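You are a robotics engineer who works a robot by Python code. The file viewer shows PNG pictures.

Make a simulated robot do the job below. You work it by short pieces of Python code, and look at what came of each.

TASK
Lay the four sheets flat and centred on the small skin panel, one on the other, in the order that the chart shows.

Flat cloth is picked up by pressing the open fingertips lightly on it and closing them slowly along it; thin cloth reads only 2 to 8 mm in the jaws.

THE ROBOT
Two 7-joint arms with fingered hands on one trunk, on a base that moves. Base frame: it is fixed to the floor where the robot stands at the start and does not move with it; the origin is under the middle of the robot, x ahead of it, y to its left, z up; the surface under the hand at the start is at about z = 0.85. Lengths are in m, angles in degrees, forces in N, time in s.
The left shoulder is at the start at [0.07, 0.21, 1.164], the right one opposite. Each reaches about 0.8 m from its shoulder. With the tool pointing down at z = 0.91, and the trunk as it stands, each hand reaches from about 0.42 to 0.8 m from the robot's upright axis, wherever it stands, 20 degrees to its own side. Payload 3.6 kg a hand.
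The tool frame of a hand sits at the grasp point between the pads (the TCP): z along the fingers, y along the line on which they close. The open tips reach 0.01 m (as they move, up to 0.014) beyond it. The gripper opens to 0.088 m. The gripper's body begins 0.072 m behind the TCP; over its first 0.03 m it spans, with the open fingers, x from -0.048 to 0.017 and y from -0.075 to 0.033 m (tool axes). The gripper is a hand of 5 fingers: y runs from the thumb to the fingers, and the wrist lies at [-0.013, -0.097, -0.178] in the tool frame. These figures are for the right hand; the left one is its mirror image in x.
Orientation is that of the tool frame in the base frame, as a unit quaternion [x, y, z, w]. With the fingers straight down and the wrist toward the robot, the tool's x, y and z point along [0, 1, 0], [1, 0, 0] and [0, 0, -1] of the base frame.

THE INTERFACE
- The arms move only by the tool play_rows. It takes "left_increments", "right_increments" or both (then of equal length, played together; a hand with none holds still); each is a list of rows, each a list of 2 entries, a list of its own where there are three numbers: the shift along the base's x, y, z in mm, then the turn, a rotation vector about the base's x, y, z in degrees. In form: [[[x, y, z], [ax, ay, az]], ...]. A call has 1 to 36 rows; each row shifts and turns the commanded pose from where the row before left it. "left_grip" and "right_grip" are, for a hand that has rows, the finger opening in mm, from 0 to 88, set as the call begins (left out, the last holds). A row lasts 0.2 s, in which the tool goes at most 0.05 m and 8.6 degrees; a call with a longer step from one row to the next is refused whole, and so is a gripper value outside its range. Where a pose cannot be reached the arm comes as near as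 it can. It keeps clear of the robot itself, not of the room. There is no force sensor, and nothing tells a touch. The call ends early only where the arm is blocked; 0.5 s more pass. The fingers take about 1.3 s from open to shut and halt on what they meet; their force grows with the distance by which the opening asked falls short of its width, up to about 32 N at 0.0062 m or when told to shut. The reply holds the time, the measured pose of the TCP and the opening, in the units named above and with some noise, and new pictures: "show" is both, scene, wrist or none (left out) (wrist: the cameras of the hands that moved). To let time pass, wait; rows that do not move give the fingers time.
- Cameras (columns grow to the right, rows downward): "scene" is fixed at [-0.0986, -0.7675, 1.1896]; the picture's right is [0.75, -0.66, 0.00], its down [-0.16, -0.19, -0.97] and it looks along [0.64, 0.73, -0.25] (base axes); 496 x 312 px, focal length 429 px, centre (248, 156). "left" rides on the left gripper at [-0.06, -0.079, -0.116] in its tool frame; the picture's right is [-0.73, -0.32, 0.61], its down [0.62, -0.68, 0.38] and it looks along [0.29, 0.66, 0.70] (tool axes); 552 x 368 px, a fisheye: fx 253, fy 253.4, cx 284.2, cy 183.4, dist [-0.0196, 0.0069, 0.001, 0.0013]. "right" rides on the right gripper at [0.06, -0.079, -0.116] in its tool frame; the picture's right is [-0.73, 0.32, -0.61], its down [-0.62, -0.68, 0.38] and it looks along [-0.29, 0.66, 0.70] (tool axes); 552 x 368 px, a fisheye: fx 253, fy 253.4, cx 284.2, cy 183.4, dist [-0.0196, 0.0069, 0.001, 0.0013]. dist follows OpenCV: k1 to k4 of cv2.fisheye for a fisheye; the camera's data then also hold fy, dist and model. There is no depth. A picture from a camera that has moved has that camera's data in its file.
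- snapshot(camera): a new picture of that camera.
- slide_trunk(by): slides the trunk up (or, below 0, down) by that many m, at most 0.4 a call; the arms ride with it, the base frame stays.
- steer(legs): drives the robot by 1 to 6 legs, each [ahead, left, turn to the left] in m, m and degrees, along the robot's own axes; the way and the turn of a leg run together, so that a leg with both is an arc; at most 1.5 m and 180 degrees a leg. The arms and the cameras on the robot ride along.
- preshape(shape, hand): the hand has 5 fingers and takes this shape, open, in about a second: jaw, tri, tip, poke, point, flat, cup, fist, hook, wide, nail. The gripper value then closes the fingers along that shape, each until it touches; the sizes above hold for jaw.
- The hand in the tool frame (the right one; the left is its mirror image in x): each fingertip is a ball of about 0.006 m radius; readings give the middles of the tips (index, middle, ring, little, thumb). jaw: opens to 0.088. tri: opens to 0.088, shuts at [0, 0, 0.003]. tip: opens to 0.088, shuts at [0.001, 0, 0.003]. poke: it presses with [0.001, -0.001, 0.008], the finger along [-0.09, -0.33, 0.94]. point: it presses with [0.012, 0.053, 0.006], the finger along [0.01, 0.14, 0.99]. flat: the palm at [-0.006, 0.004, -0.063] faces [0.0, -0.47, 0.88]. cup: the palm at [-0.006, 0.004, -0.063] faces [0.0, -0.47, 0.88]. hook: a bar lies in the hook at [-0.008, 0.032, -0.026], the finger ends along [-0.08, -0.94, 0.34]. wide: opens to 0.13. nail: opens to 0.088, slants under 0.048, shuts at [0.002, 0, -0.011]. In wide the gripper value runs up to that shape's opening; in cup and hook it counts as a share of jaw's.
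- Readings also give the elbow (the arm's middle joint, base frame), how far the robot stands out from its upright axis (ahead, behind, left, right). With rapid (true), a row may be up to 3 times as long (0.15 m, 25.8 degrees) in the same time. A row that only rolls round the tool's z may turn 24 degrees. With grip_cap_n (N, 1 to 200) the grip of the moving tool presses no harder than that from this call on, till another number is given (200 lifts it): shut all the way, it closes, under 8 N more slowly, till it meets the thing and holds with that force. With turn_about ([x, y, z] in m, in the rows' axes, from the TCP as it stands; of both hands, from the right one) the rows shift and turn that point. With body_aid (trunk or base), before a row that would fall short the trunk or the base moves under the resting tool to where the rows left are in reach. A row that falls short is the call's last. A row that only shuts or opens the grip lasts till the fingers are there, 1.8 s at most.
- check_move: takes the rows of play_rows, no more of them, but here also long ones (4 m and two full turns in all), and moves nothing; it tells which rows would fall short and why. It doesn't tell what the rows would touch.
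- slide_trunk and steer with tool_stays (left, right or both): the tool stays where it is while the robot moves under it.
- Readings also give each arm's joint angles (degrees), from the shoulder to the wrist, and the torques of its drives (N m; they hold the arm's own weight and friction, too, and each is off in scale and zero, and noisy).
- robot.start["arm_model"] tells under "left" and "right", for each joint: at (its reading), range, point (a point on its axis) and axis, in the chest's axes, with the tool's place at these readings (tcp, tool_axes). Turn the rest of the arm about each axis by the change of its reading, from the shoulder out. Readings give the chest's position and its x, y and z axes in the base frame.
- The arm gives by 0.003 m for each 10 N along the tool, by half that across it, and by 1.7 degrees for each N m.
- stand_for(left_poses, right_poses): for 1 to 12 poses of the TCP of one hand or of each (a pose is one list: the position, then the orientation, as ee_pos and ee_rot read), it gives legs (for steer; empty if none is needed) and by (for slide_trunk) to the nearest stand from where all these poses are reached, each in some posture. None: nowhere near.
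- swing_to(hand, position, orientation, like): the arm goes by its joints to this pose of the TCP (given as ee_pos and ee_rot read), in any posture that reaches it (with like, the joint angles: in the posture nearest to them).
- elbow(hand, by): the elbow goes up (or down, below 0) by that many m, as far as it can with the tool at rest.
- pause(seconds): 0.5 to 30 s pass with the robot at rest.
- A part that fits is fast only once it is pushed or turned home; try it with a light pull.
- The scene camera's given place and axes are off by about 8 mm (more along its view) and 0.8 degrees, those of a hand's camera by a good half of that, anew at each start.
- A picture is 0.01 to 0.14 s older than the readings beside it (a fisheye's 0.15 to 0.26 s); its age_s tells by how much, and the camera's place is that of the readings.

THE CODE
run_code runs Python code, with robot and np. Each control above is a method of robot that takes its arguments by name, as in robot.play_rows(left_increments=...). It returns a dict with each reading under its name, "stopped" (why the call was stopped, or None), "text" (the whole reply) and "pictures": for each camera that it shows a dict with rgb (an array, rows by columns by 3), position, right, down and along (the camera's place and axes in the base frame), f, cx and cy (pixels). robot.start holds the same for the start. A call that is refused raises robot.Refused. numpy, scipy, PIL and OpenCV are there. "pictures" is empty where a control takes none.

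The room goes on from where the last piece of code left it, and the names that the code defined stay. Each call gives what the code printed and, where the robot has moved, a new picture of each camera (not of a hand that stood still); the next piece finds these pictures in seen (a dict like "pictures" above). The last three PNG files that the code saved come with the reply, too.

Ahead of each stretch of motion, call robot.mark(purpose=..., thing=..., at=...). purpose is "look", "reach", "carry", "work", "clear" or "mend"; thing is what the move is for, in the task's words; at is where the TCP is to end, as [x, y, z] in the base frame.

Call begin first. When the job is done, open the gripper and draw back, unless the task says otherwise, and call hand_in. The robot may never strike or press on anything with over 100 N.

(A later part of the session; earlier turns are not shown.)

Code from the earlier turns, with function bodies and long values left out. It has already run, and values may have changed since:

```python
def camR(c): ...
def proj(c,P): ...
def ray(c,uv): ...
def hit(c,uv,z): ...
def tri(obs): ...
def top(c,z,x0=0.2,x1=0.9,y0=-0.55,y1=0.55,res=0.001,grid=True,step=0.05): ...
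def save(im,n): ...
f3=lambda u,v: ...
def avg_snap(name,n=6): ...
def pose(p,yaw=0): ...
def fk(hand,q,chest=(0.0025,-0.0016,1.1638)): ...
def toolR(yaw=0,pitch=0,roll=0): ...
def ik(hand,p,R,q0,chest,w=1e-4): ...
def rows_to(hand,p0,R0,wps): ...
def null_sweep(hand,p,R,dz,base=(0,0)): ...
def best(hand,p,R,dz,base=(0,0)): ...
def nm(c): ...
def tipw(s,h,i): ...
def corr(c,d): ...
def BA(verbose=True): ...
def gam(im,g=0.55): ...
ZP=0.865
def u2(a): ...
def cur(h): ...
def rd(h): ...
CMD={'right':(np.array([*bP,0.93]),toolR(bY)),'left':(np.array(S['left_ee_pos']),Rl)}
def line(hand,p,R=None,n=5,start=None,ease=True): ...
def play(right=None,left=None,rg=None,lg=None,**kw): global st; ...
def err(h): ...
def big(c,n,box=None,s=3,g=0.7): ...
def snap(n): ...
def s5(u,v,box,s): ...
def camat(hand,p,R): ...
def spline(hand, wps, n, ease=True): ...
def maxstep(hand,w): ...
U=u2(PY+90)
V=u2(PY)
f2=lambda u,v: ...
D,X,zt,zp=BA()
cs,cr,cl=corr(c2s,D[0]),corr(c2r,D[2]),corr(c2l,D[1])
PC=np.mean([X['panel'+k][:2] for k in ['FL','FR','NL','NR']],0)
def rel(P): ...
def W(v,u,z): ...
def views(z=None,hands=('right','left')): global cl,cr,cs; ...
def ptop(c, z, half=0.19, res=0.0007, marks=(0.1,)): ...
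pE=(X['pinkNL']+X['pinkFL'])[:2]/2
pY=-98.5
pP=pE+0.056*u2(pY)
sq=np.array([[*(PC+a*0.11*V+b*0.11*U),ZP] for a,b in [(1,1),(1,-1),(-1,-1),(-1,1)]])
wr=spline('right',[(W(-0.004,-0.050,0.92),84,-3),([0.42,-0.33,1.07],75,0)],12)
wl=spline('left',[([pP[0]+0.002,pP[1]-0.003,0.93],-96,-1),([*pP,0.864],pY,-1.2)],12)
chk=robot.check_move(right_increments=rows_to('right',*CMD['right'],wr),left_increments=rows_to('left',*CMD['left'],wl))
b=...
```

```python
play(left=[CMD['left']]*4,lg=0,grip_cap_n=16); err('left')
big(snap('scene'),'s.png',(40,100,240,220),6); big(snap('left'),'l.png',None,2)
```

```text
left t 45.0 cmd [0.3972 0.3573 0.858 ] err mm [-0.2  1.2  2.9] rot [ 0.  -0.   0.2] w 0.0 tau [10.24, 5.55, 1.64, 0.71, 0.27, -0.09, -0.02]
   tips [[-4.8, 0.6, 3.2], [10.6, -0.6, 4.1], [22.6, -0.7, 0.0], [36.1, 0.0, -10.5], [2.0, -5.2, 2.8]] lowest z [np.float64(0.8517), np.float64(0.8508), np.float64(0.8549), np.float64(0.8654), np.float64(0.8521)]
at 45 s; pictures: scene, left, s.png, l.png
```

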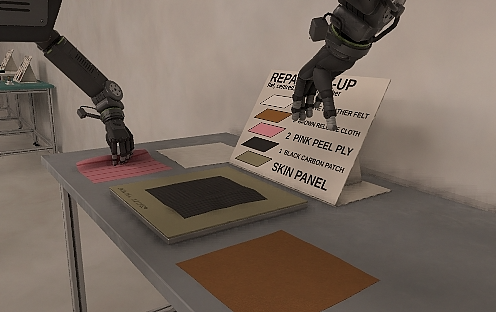

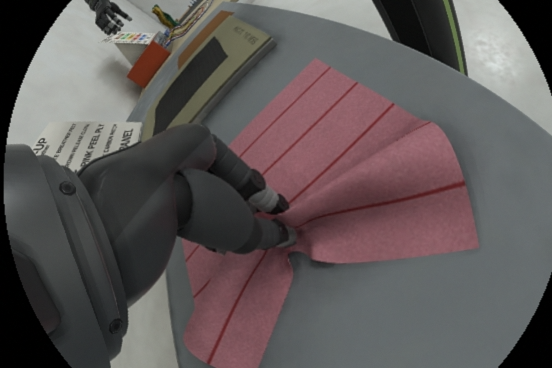

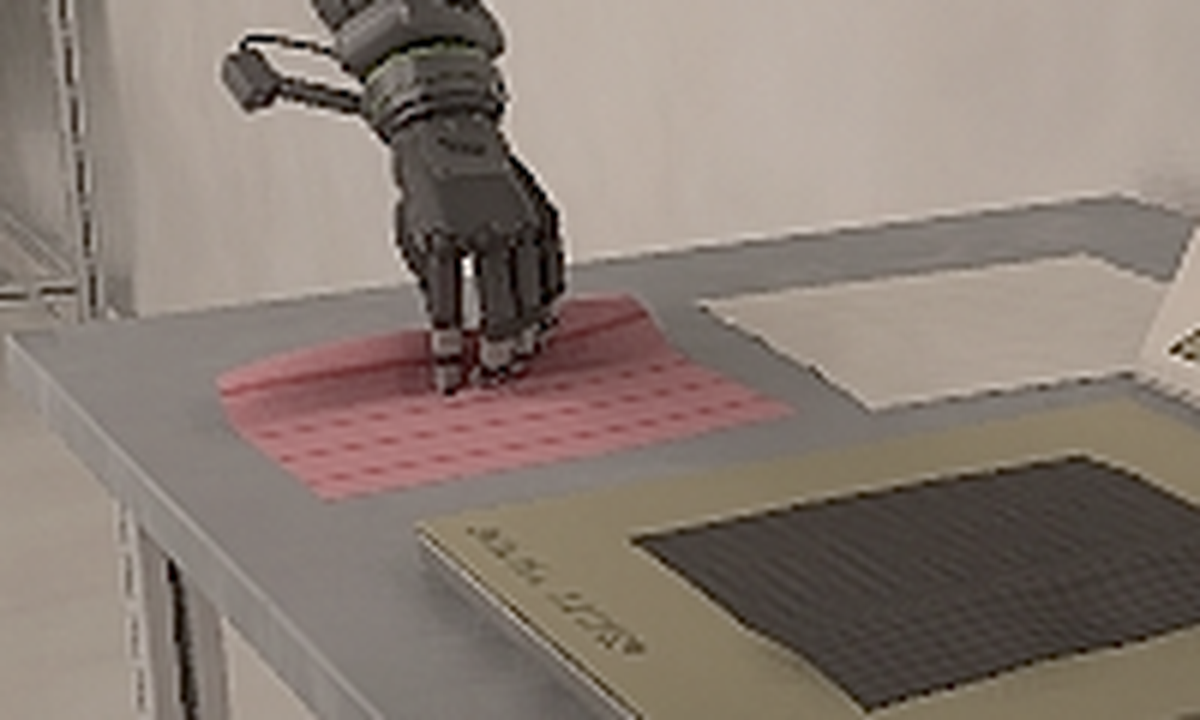

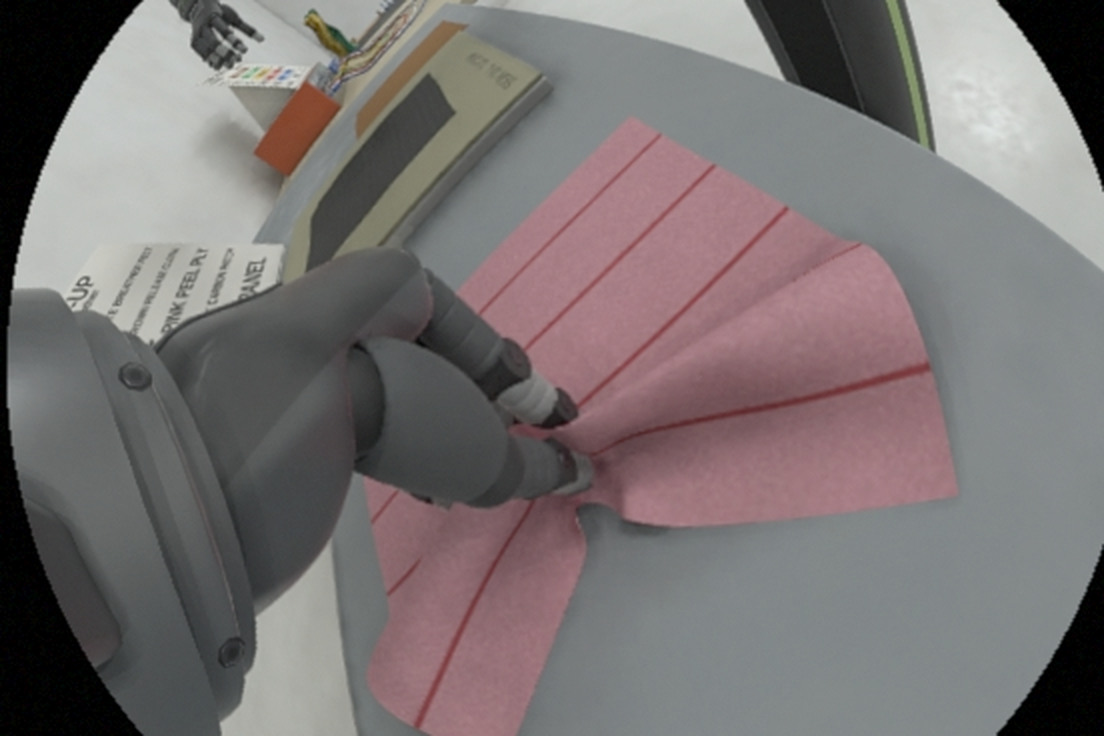

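```python
robot.mark(purpose='carry',thing='pink peel ply',at=W(0,0.02,0.88))
play(left=spline('left',[([pP[0],pP[1]-0.006,0.905],pY,0)],6)); err('left')
big(snap('scene'),'s.png',(40,80,240,220),6); big(snap('left'),'l.png',None,2)
```

```text
left t 46.6 cmd [0.3962 0.3523 0.905 ] err mm [0.3 2.4 2. ] rot [-0.1  0.1  0.2] w 0.0 tau [12.0, 5.84, 2.8, 1.38, 0.68, -0.31, 0.06]
   tips [[-4.8, 0.6, 3.2], [10.6, -0.6, 4.1], [22.6, -0.7, 0.0], [36.1, 0.0, -10.5], [2.0, -5.2, 2.8]] lowest z [np.float64(0.8978), np.float64(0.8969), np.float64(0.901), np.float64(0.9114), np.float64(0.8982)]
at 47 s; pictures: scene, left, s.png, l.png
```

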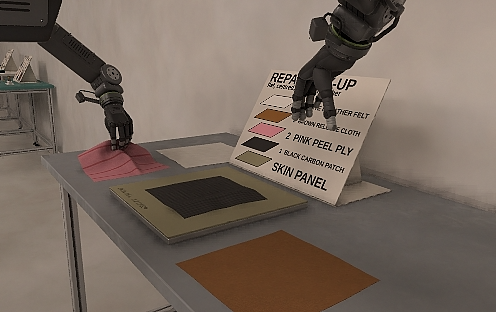

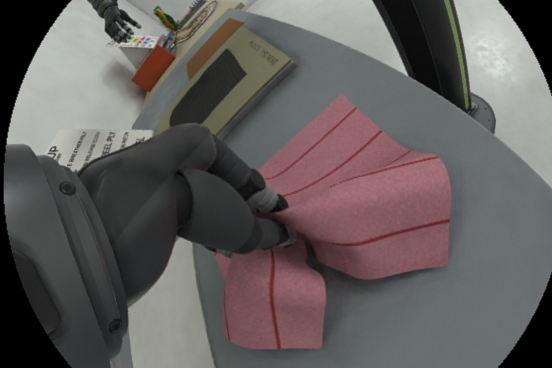

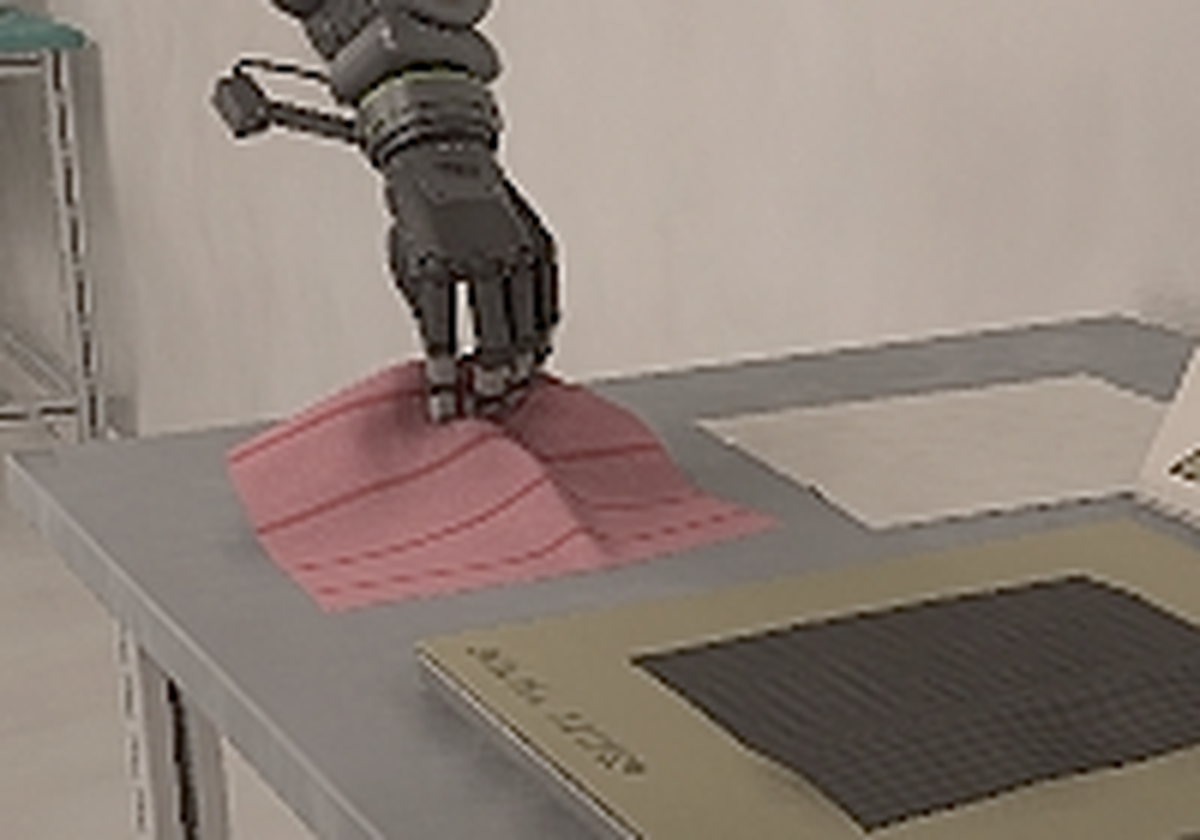

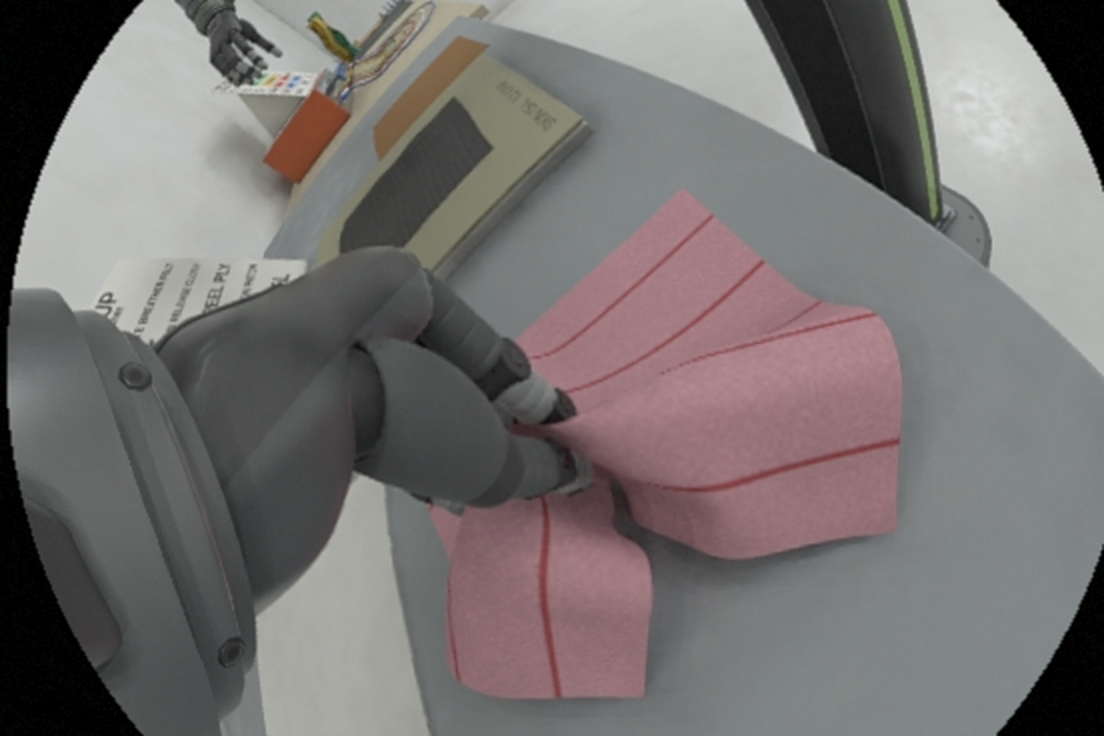

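```python
wl=spline('left',[([pP[0],pP[1]-0.03,1.01],pY,0),([0.405,0.20,1.055],-98,0),(W(0,-0.12,1.05),-97,0)],24)
print(maxstep('left',wl))
chk=robot.check_move(left_increments=rows_to('left',*CMD['left'],wl)); print(chk['text'])
if 'fall short' not in chk['text']:
    play(left=wl); err('left')
    b=views(); big(cs,'s.png',(110,60,360,260),5); big(cl,'l.png',None,2); big(cr,'r.png',(80,0,380,240),4)
```

```text
(np.float64(36.0), np.float64(0.1))
every row is in reach
left fingertips at the last pose, as now bent (base frame): [[0.403, -0.145, 1.048], [0.419, -0.146, 1.047], [0.431, -0.147, 1.051], [0.444, -0.149, 1.061], [0.411, -0.139, 1.048]]
left t 52.6 cmd [ 0.4094 -0.1466  1.05  ] err mm [-0.1  0.4  2.1] rot [-0.1  0.2 -0.1] w 0.0 tau [17.76, 0.33, 4.12, 1.57, 0.27, 0.19, -0.01]
   tips [[-4.8, 0.6, 3.2], [10.6, -0.6, 4.1], [22.6, -0.7, 0.0], [36.1, 0.0, -10.5], [2.0, -5.2, 2.8]] lowest z [np.float64(1.0429), np.float64(1.042), np.float64(1.046), np.float64(1.0565), np.float64(1.0433)]
at 53 s; pictures: scene, left, s.png, l.png, r.png
```

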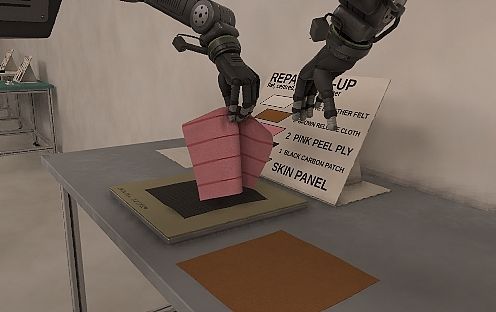

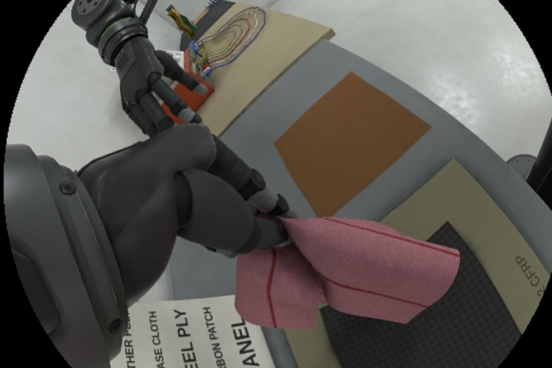

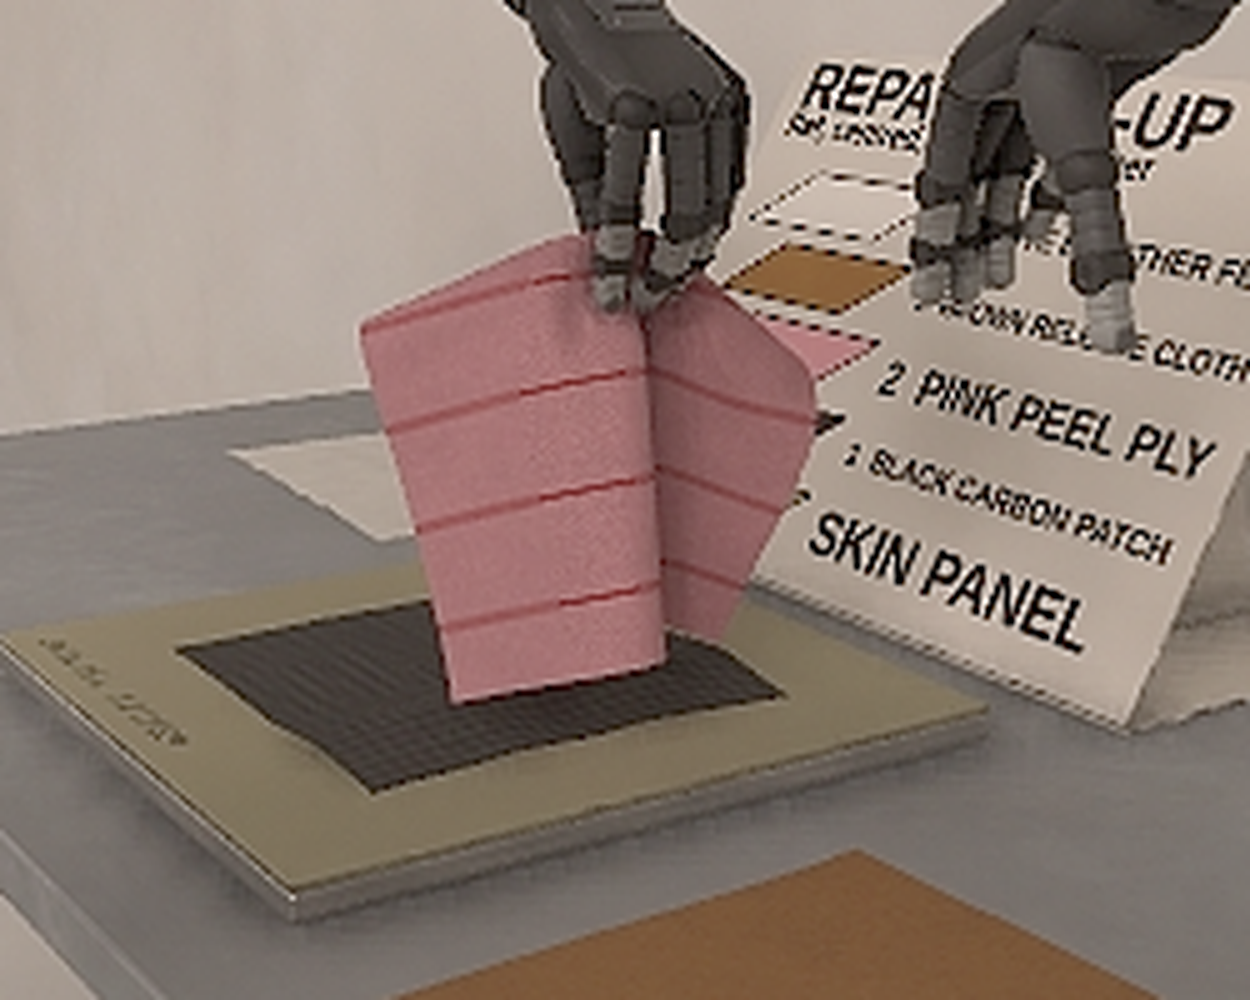

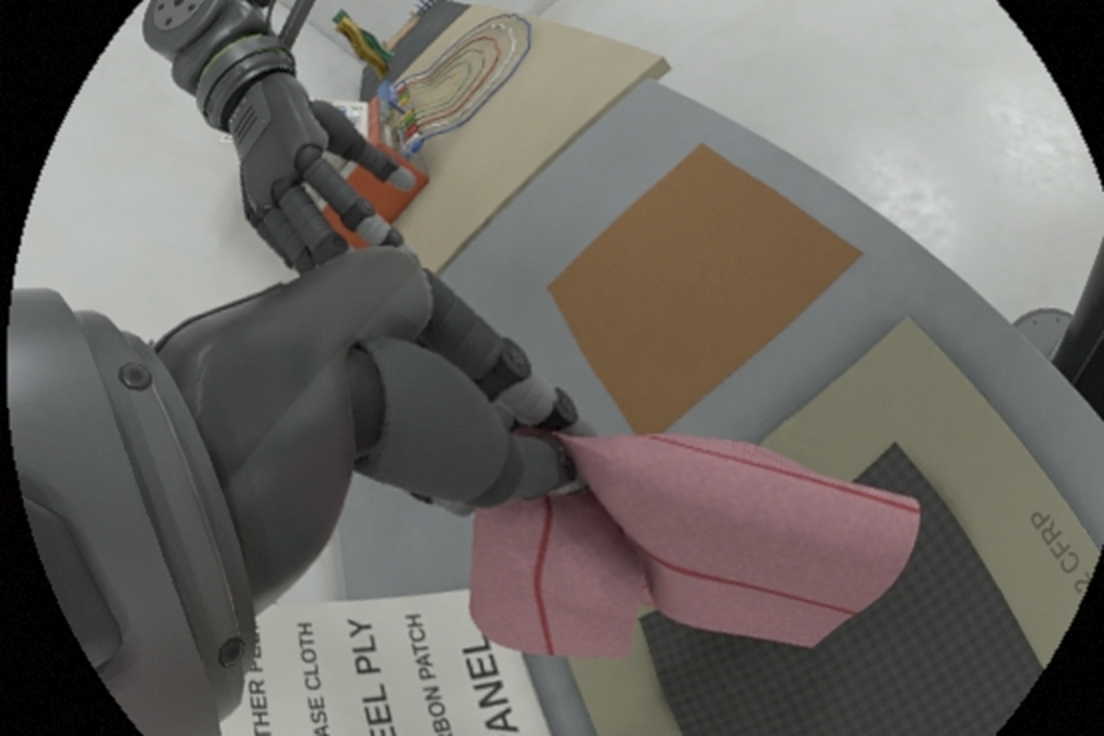

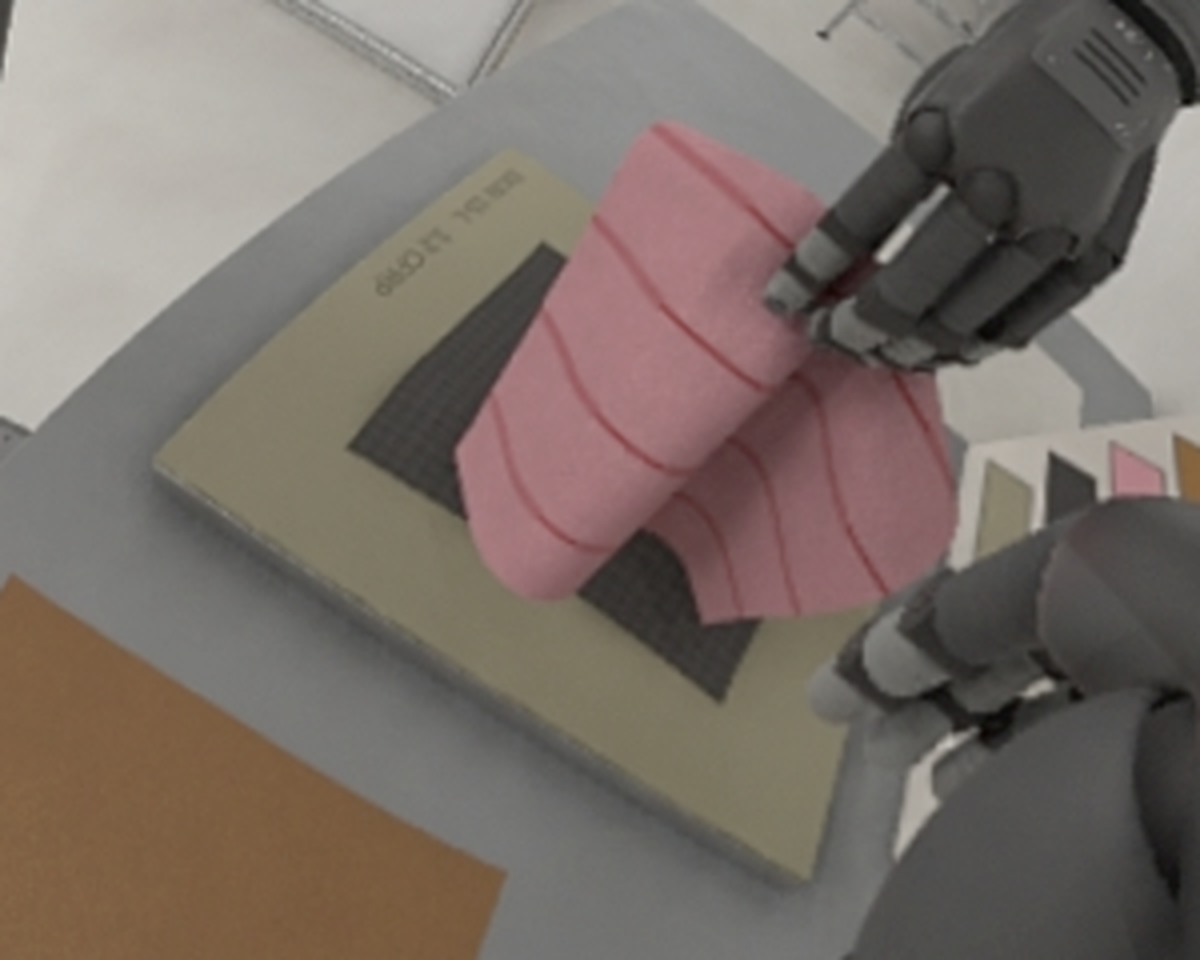

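```python
bs=(110,60); br=(80,0)
p,R=cur('left')
for n,o in {'Bnear':[(cs,s5(450,705,bs,5)),(cr,s5(455,452,br,4))],'Bfar':[(cs,s5(722,641,bs,5)),(cr,s5(703,625,br,4))],'flute':[(cs,s5(650,668,bs,5)),(cr,s5(540,600,br,4))],
 'wingN':[(cs,s5(362,332,bs,5)),(cr,s5(655,126,br,4)),(cl,f2(918,513))],'stripeF':[(cs,s5(812,421,bs,5)),(cr,s5(888,594,br,4))]}.items():
    P,e=tri(o); print(n,rel(P),e)
print('tcp',rel(p))
for z in [0.95,0.96,0.97,0.98,0.99]: print(z,rel(hit(cl,f2(812,646),z)),rel(hit(cl,f2(630,657),z)))
```

```text
Bnear [-0.0595 -0.0919  0.8903] [array([0.4, 0.3]), array([ 0. , -0.6])]
Bfar [ 0.0644 -0.0972  0.8952] [array([-0.1, -0.1]), array([0. , 0.2])]
flute [-0.0018 -0.1453  0.9099] [array([0.5, 0.3]), array([-0.1, -0.8])]
wingN [-0.071  -0.0489  1.0314] [array([0.3, 0.1]), array([0.4, 0. ]), array([ 1.6, -0.9])]
stripeF [ 0.0859 -0.1281  0.9922] [array([0.1, 0. ]), array([-0. , -0.1])]
tcp [-1.0000e-04 -1.1960e-01  1.0521e+00]
0.95 [-0.0136 -0.0361  0.95  ] [ 0.064  -0.0716  0.95  ]
0.96 [-0.0156 -0.0361  0.96  ] [ 0.0583 -0.07    0.96  ]
0.97 [-0.0177 -0.0362  0.97  ] [ 0.0527 -0.0684  0.97  ]
0.98 [-0.0197 -0.0362  0.98  ] [ 0.047  -0.0668  0.98  ]
0.99 [-0.0218 -0.0363  0.99  ] [ 0.0413 -0.0652  0.99  ]
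at 53 s; pictures: none, as the robot has not moved
```

```python
wl=spline('left',[(W(0.0,-0.152,1.026),-97,0)],4)
tmp=dict(CMD); CMD['left']=wl[-1]
wl+=spline('left',[(W(0,-0.10,1.005),-97,0),(W(0,-0.05,0.975),-97,0),(W(0,-0.005,0.935),-97,0),(W(0,0.022,0.90),-97,0)],18)
CMD.update(tmp)
print(maxstep('left',wl))
chk=robot.check_move(left_increments=rows_to('left',*CMD['left'],wl)); print(chk['text'])
def views(z=None,marks=(0.11,)):
    global cs,cr,cl
    cs,cr,cl=corr(snap('scene'),D[0]),corr(snap('right'),D[2]),corr(snap('left'),D[1])
    return [ptop(c,z or zp,marks=marks) for c in (cs,cr,cl)]
if 'fall short' not in chk['text']:
    play(left=wl); err('left')
    save(np.hstack(views(0.867)),'z.png'); big(cs,'s.png',(90,100,340,260),5); big(cr,'r.png',(80,0,380,240),4)
```

```text
(np.float64(16.3), np.float64(0.0))
every row is in reach
left fingertips at the last pose, as now bent (base frame): [[0.42, -0.005, 0.898], [0.436, -0.006, 0.897], [0.448, -0.006, 0.901], [0.461, -0.009, 0.911], [0.428, 0.001, 0.898]]
left t 58.1 cmd [ 0.4262 -0.0056  0.9   ] err mm [-1.1  2.8  0.9] rot [-0.2  0.2 -0.1] w 0.0 tau [16.11, 0.75, 3.15, 3.07, 0.28, 0.16, 0.08]
   tips [[-4.8, 0.6, 3.2], [10.6, -0.6, 4.1], [22.6, -0.7, 0.0], [36.1, 0.0, -10.5], [2.0, -5.2, 2.8]] lowest z [np.float64(0.8917), np.float64(0.8908), np.float64(0.8948), np.float64(0.9053), np.float64(0.8921)]
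at 58 s; pictures: scene, left, z.png, s.png, r.png
```

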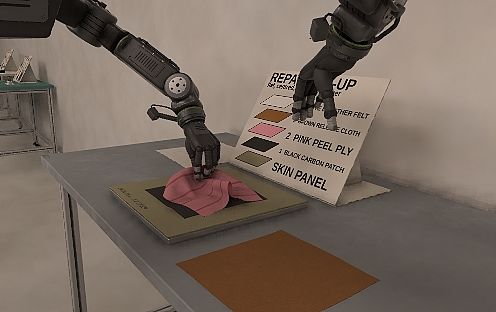

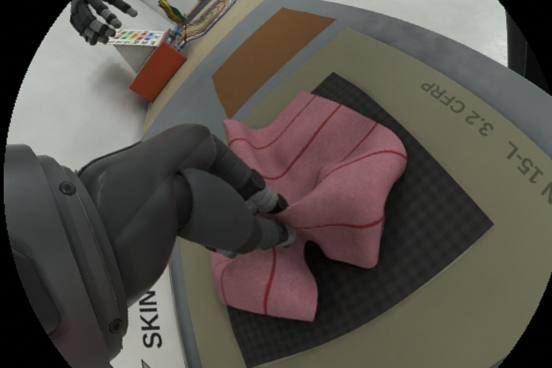

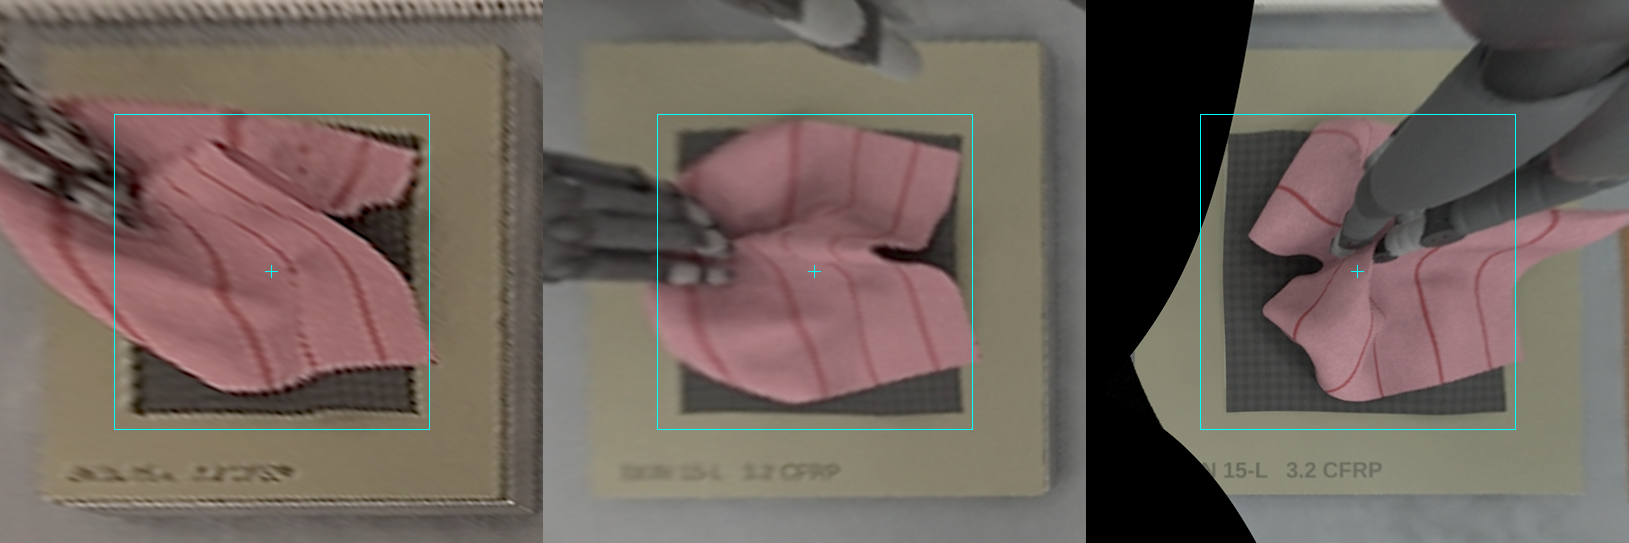

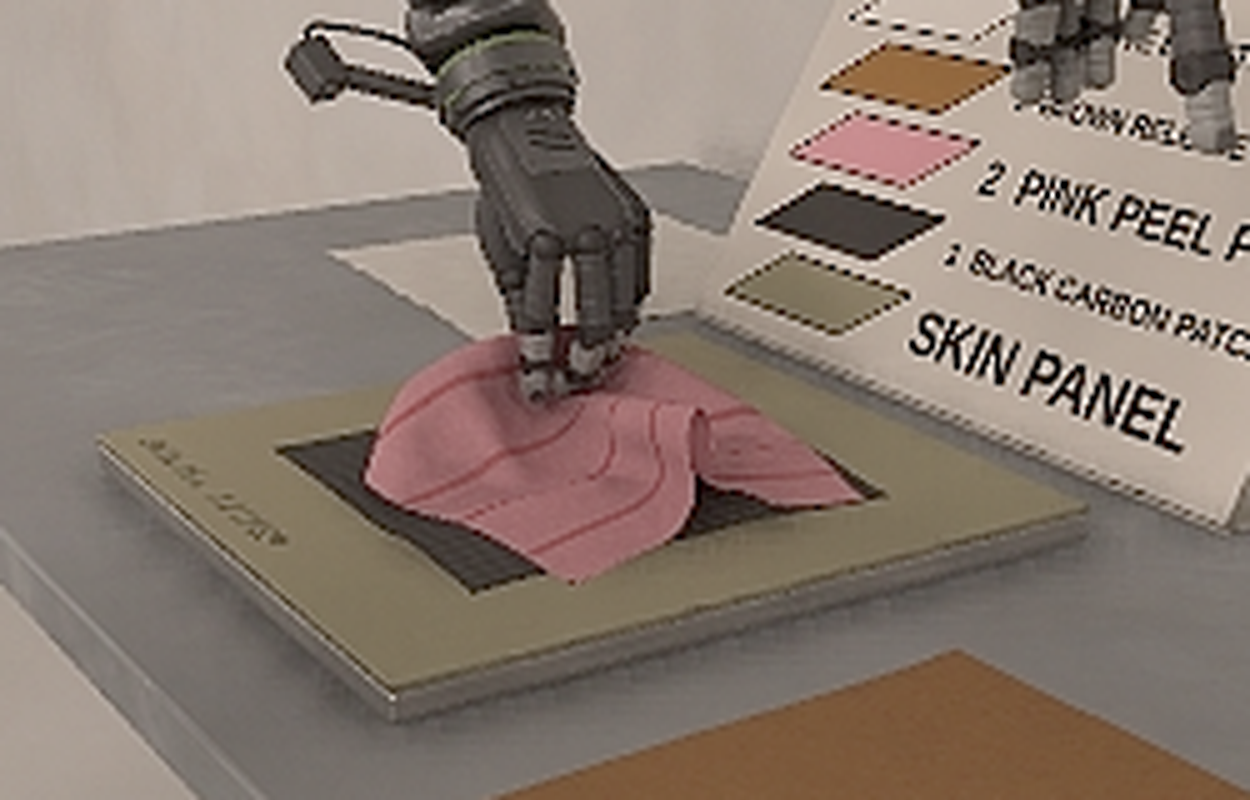

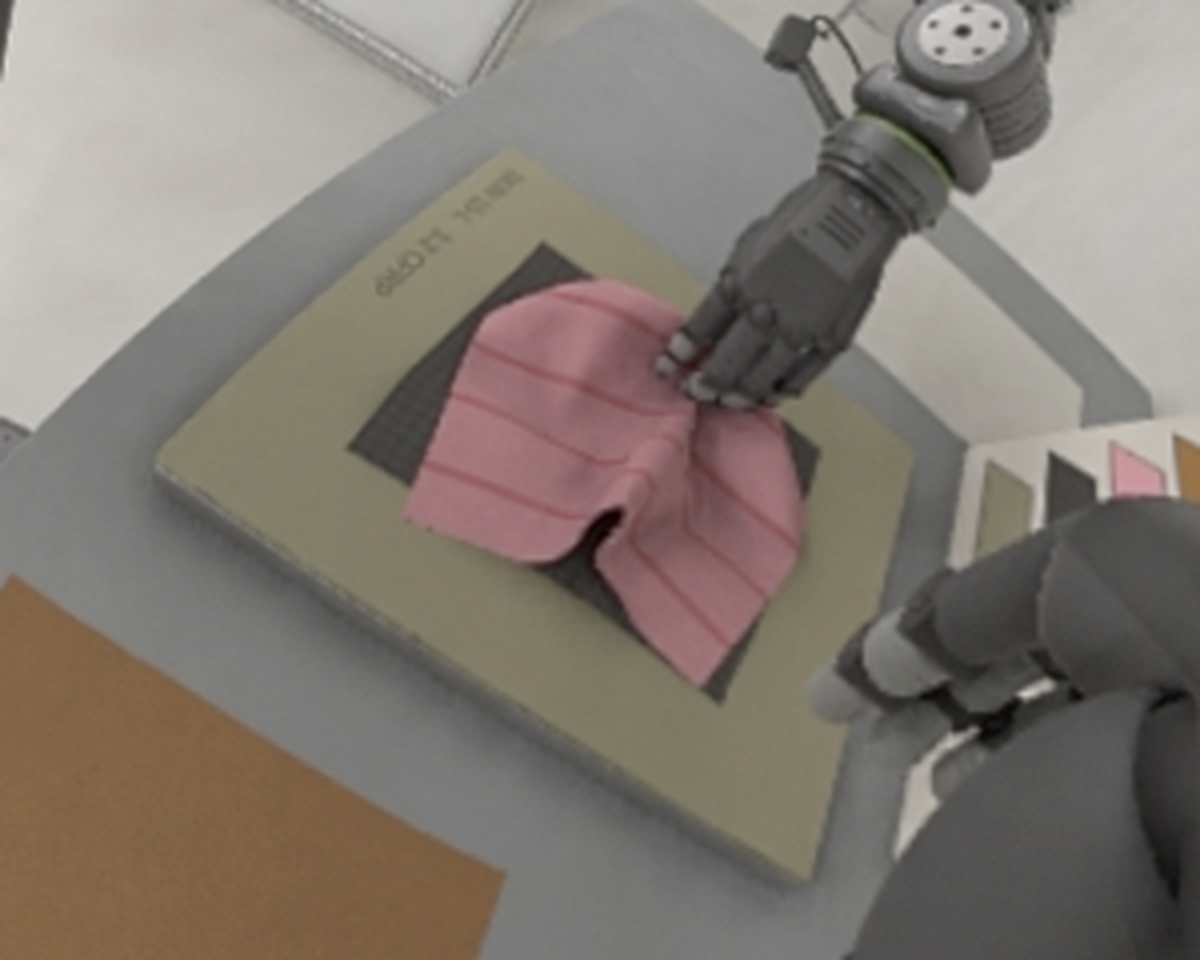

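```python
play(left=spline('left',[(W(-0.004,0.028,0.879),-97,0)],4)); err('left')
a=views(0.867); big(cs,'s0.png',(90,100,340,260),5)
robot.mark(purpose='clear',thing='pink peel ply',at=W(-0.004,0.058,0.881))
play(left=spline('left',[(W(-0.004,0.060,0.880),-97,-1)],5,ease=False),lg=72); err('left')
b=views(0.867)
save(np.vstack([np.hstack(a),np.hstack(b)]),'z.png'); big(cs,'s.png',(90,100,340,260),5)
```

```text
left t 59.5 cmd [4.229e-01 8.000e-04 8.790e-01] err mm [-0.5  1.7  1.2] rot [-0.2  0.2 -0.1] w 0.0 tau [16.63, 0.61, 2.8, 3.0, 0.22, 0.1, 0.06]
   tips [[-4.8, 0.6, 3.2], [10.6, -0.6, 4.1], [22.6, -0.7, 0.0], [36.1, 0.0, -10.5], [2.0, -5.2, 2.8]] lowest z [np.float64(0.871), np.float64(0.8701), np.float64(0.8741), np.float64(0.8846), np.float64(0.8714)]
left t 61.0 cmd [0.4267 0.0326 0.88  ] err mm [-0.5  0.9  2. ] rot [ 0.2 -0.2  0. ] w 0.0702 tau [15.35, 1.39, 3.34, 2.71, 0.54, -0.01, -0.02]
   tips [[-5.6, 41.6, 3.1], [8.0, 42.5, 3.7], [23.3, 42.7, 0.5], [35.7, 41.9, -13.0], [0.1, -43.5, 2.4]] lowest z [np.float64(0.8735), np.float64(0.8729), np.float64(0.8762), np.float64(0.8897), np.float64(0.873)]
at 61 s; pictures: scene, left, s0.png, z.png, s.png
```

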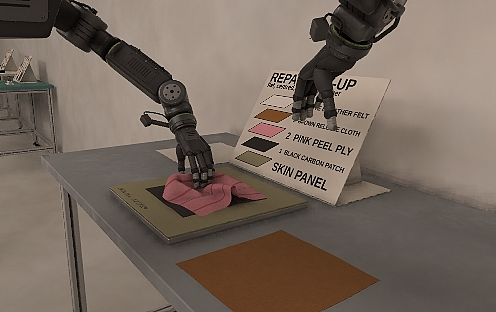

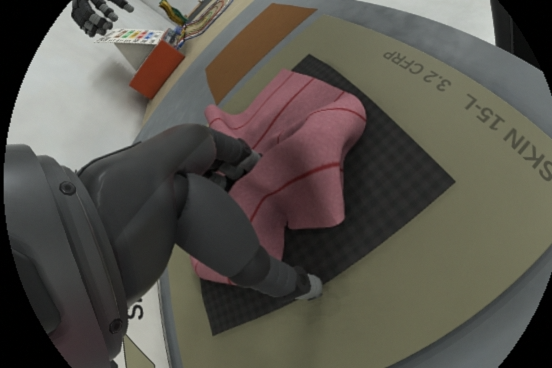

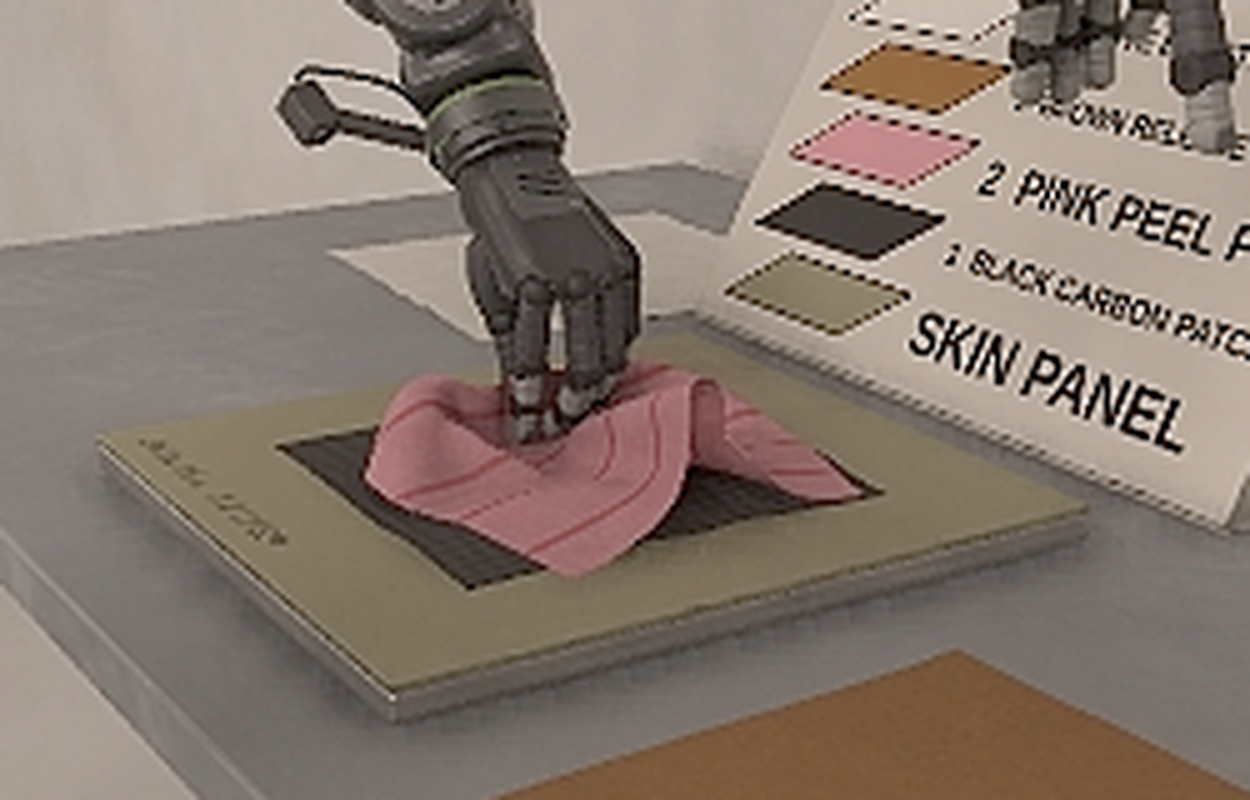

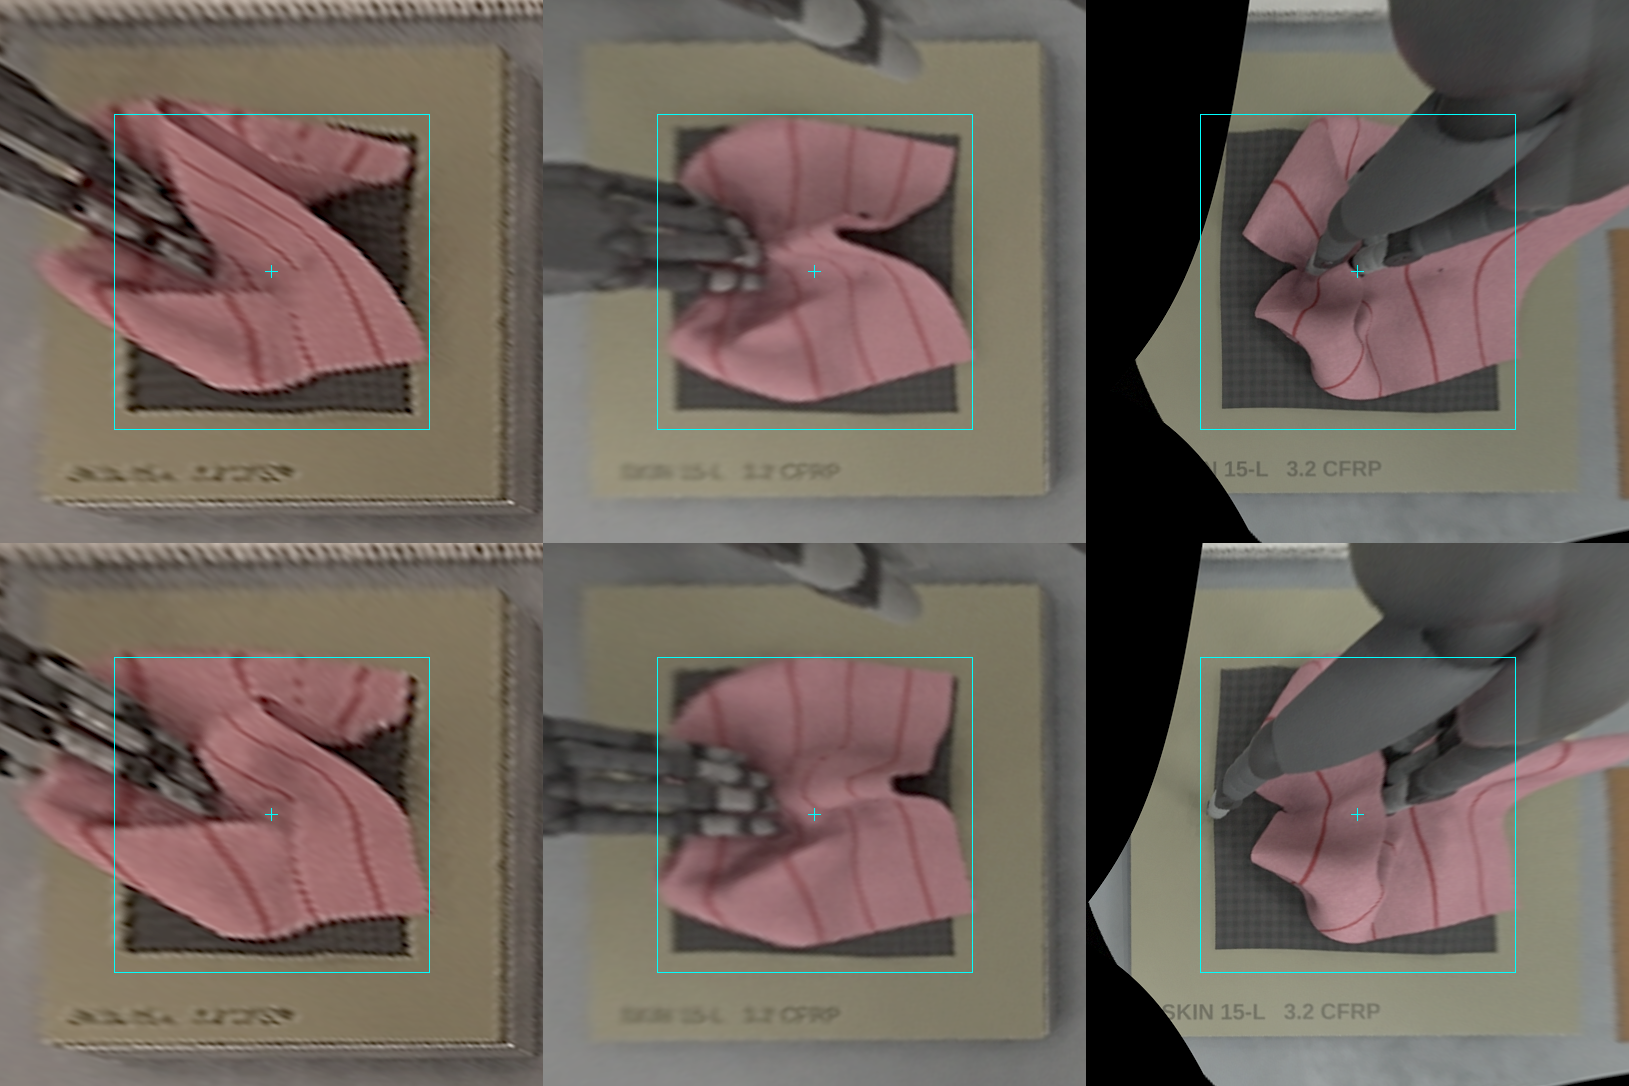

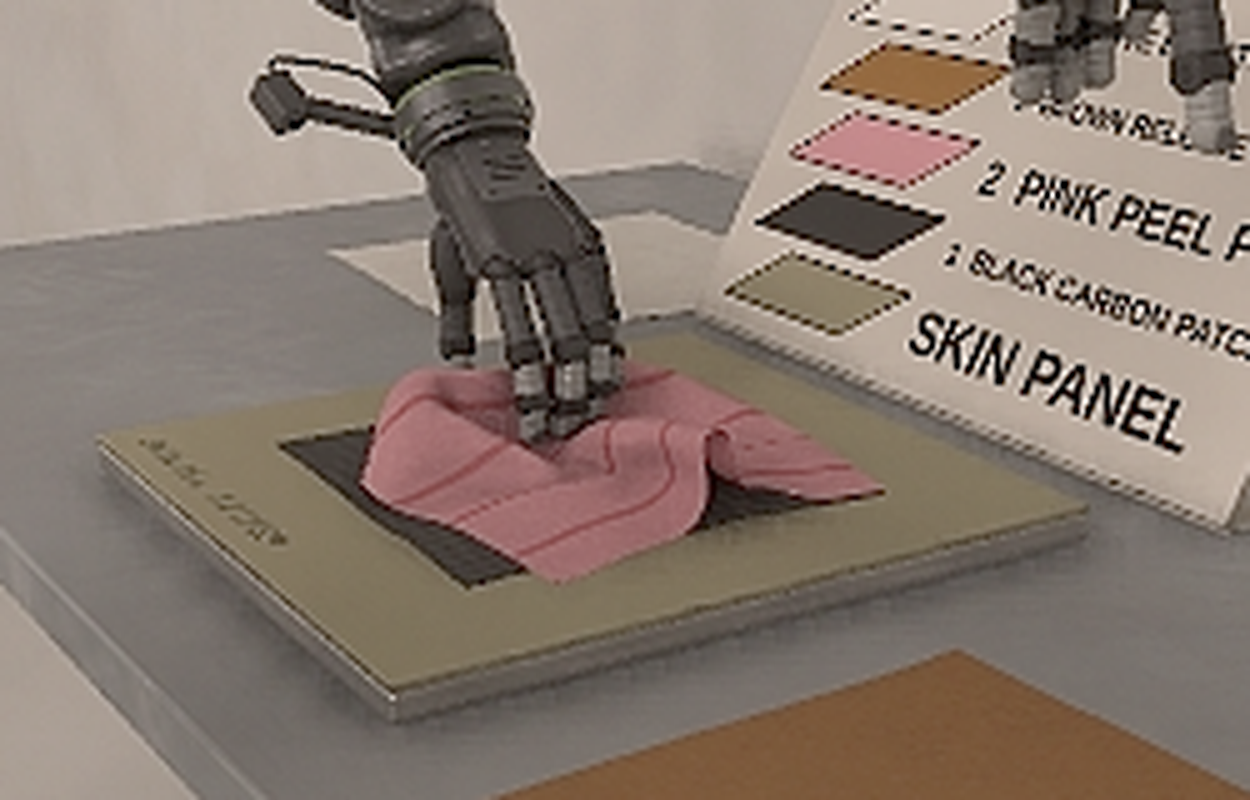

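```python
robot.mark(purpose='mend',thing='pink peel ply',at=W(-0.02,0.13,0.99))
wl=spline('left',[(W(-0.004,0.063,0.93),-95,0),(W(-0.02,0.12,1.0),-70,0)],8)
print(maxstep('left',wl))
play(left=wl); err('left')
b=views(0.867)
save(np.hstack(b),'z.png'); big(cs,'s.png',(120,140,300,240),8); big(cl,'l.png',(200,20,500,300),5)
```

```text
(np.float64(22.0), np.float64(6.1))
left t 63.2 cmd [0.418  0.0941 1.    ] err mm [-0.6  3.3  2.2] rot [ 0.1 -0.1  0. ] w 0.0702 tau [14.67, 0.05, 3.19, 2.88, 0.15, 0.23, 0.01]
   tips [[-5.6, 41.6, 3.1], [8.0, 42.5, 3.7], [23.3, 42.7, 0.5], [35.7, 41.9, -13.0], [0.1, -43.5, 2.4]] lowest z [np.float64(0.993), np.float64(0.9924), np.float64(0.9957), np.float64(1.0092), np.float64(0.9939)]
at 63 s; pictures: scene, left, z.png, s.png, l.png
```

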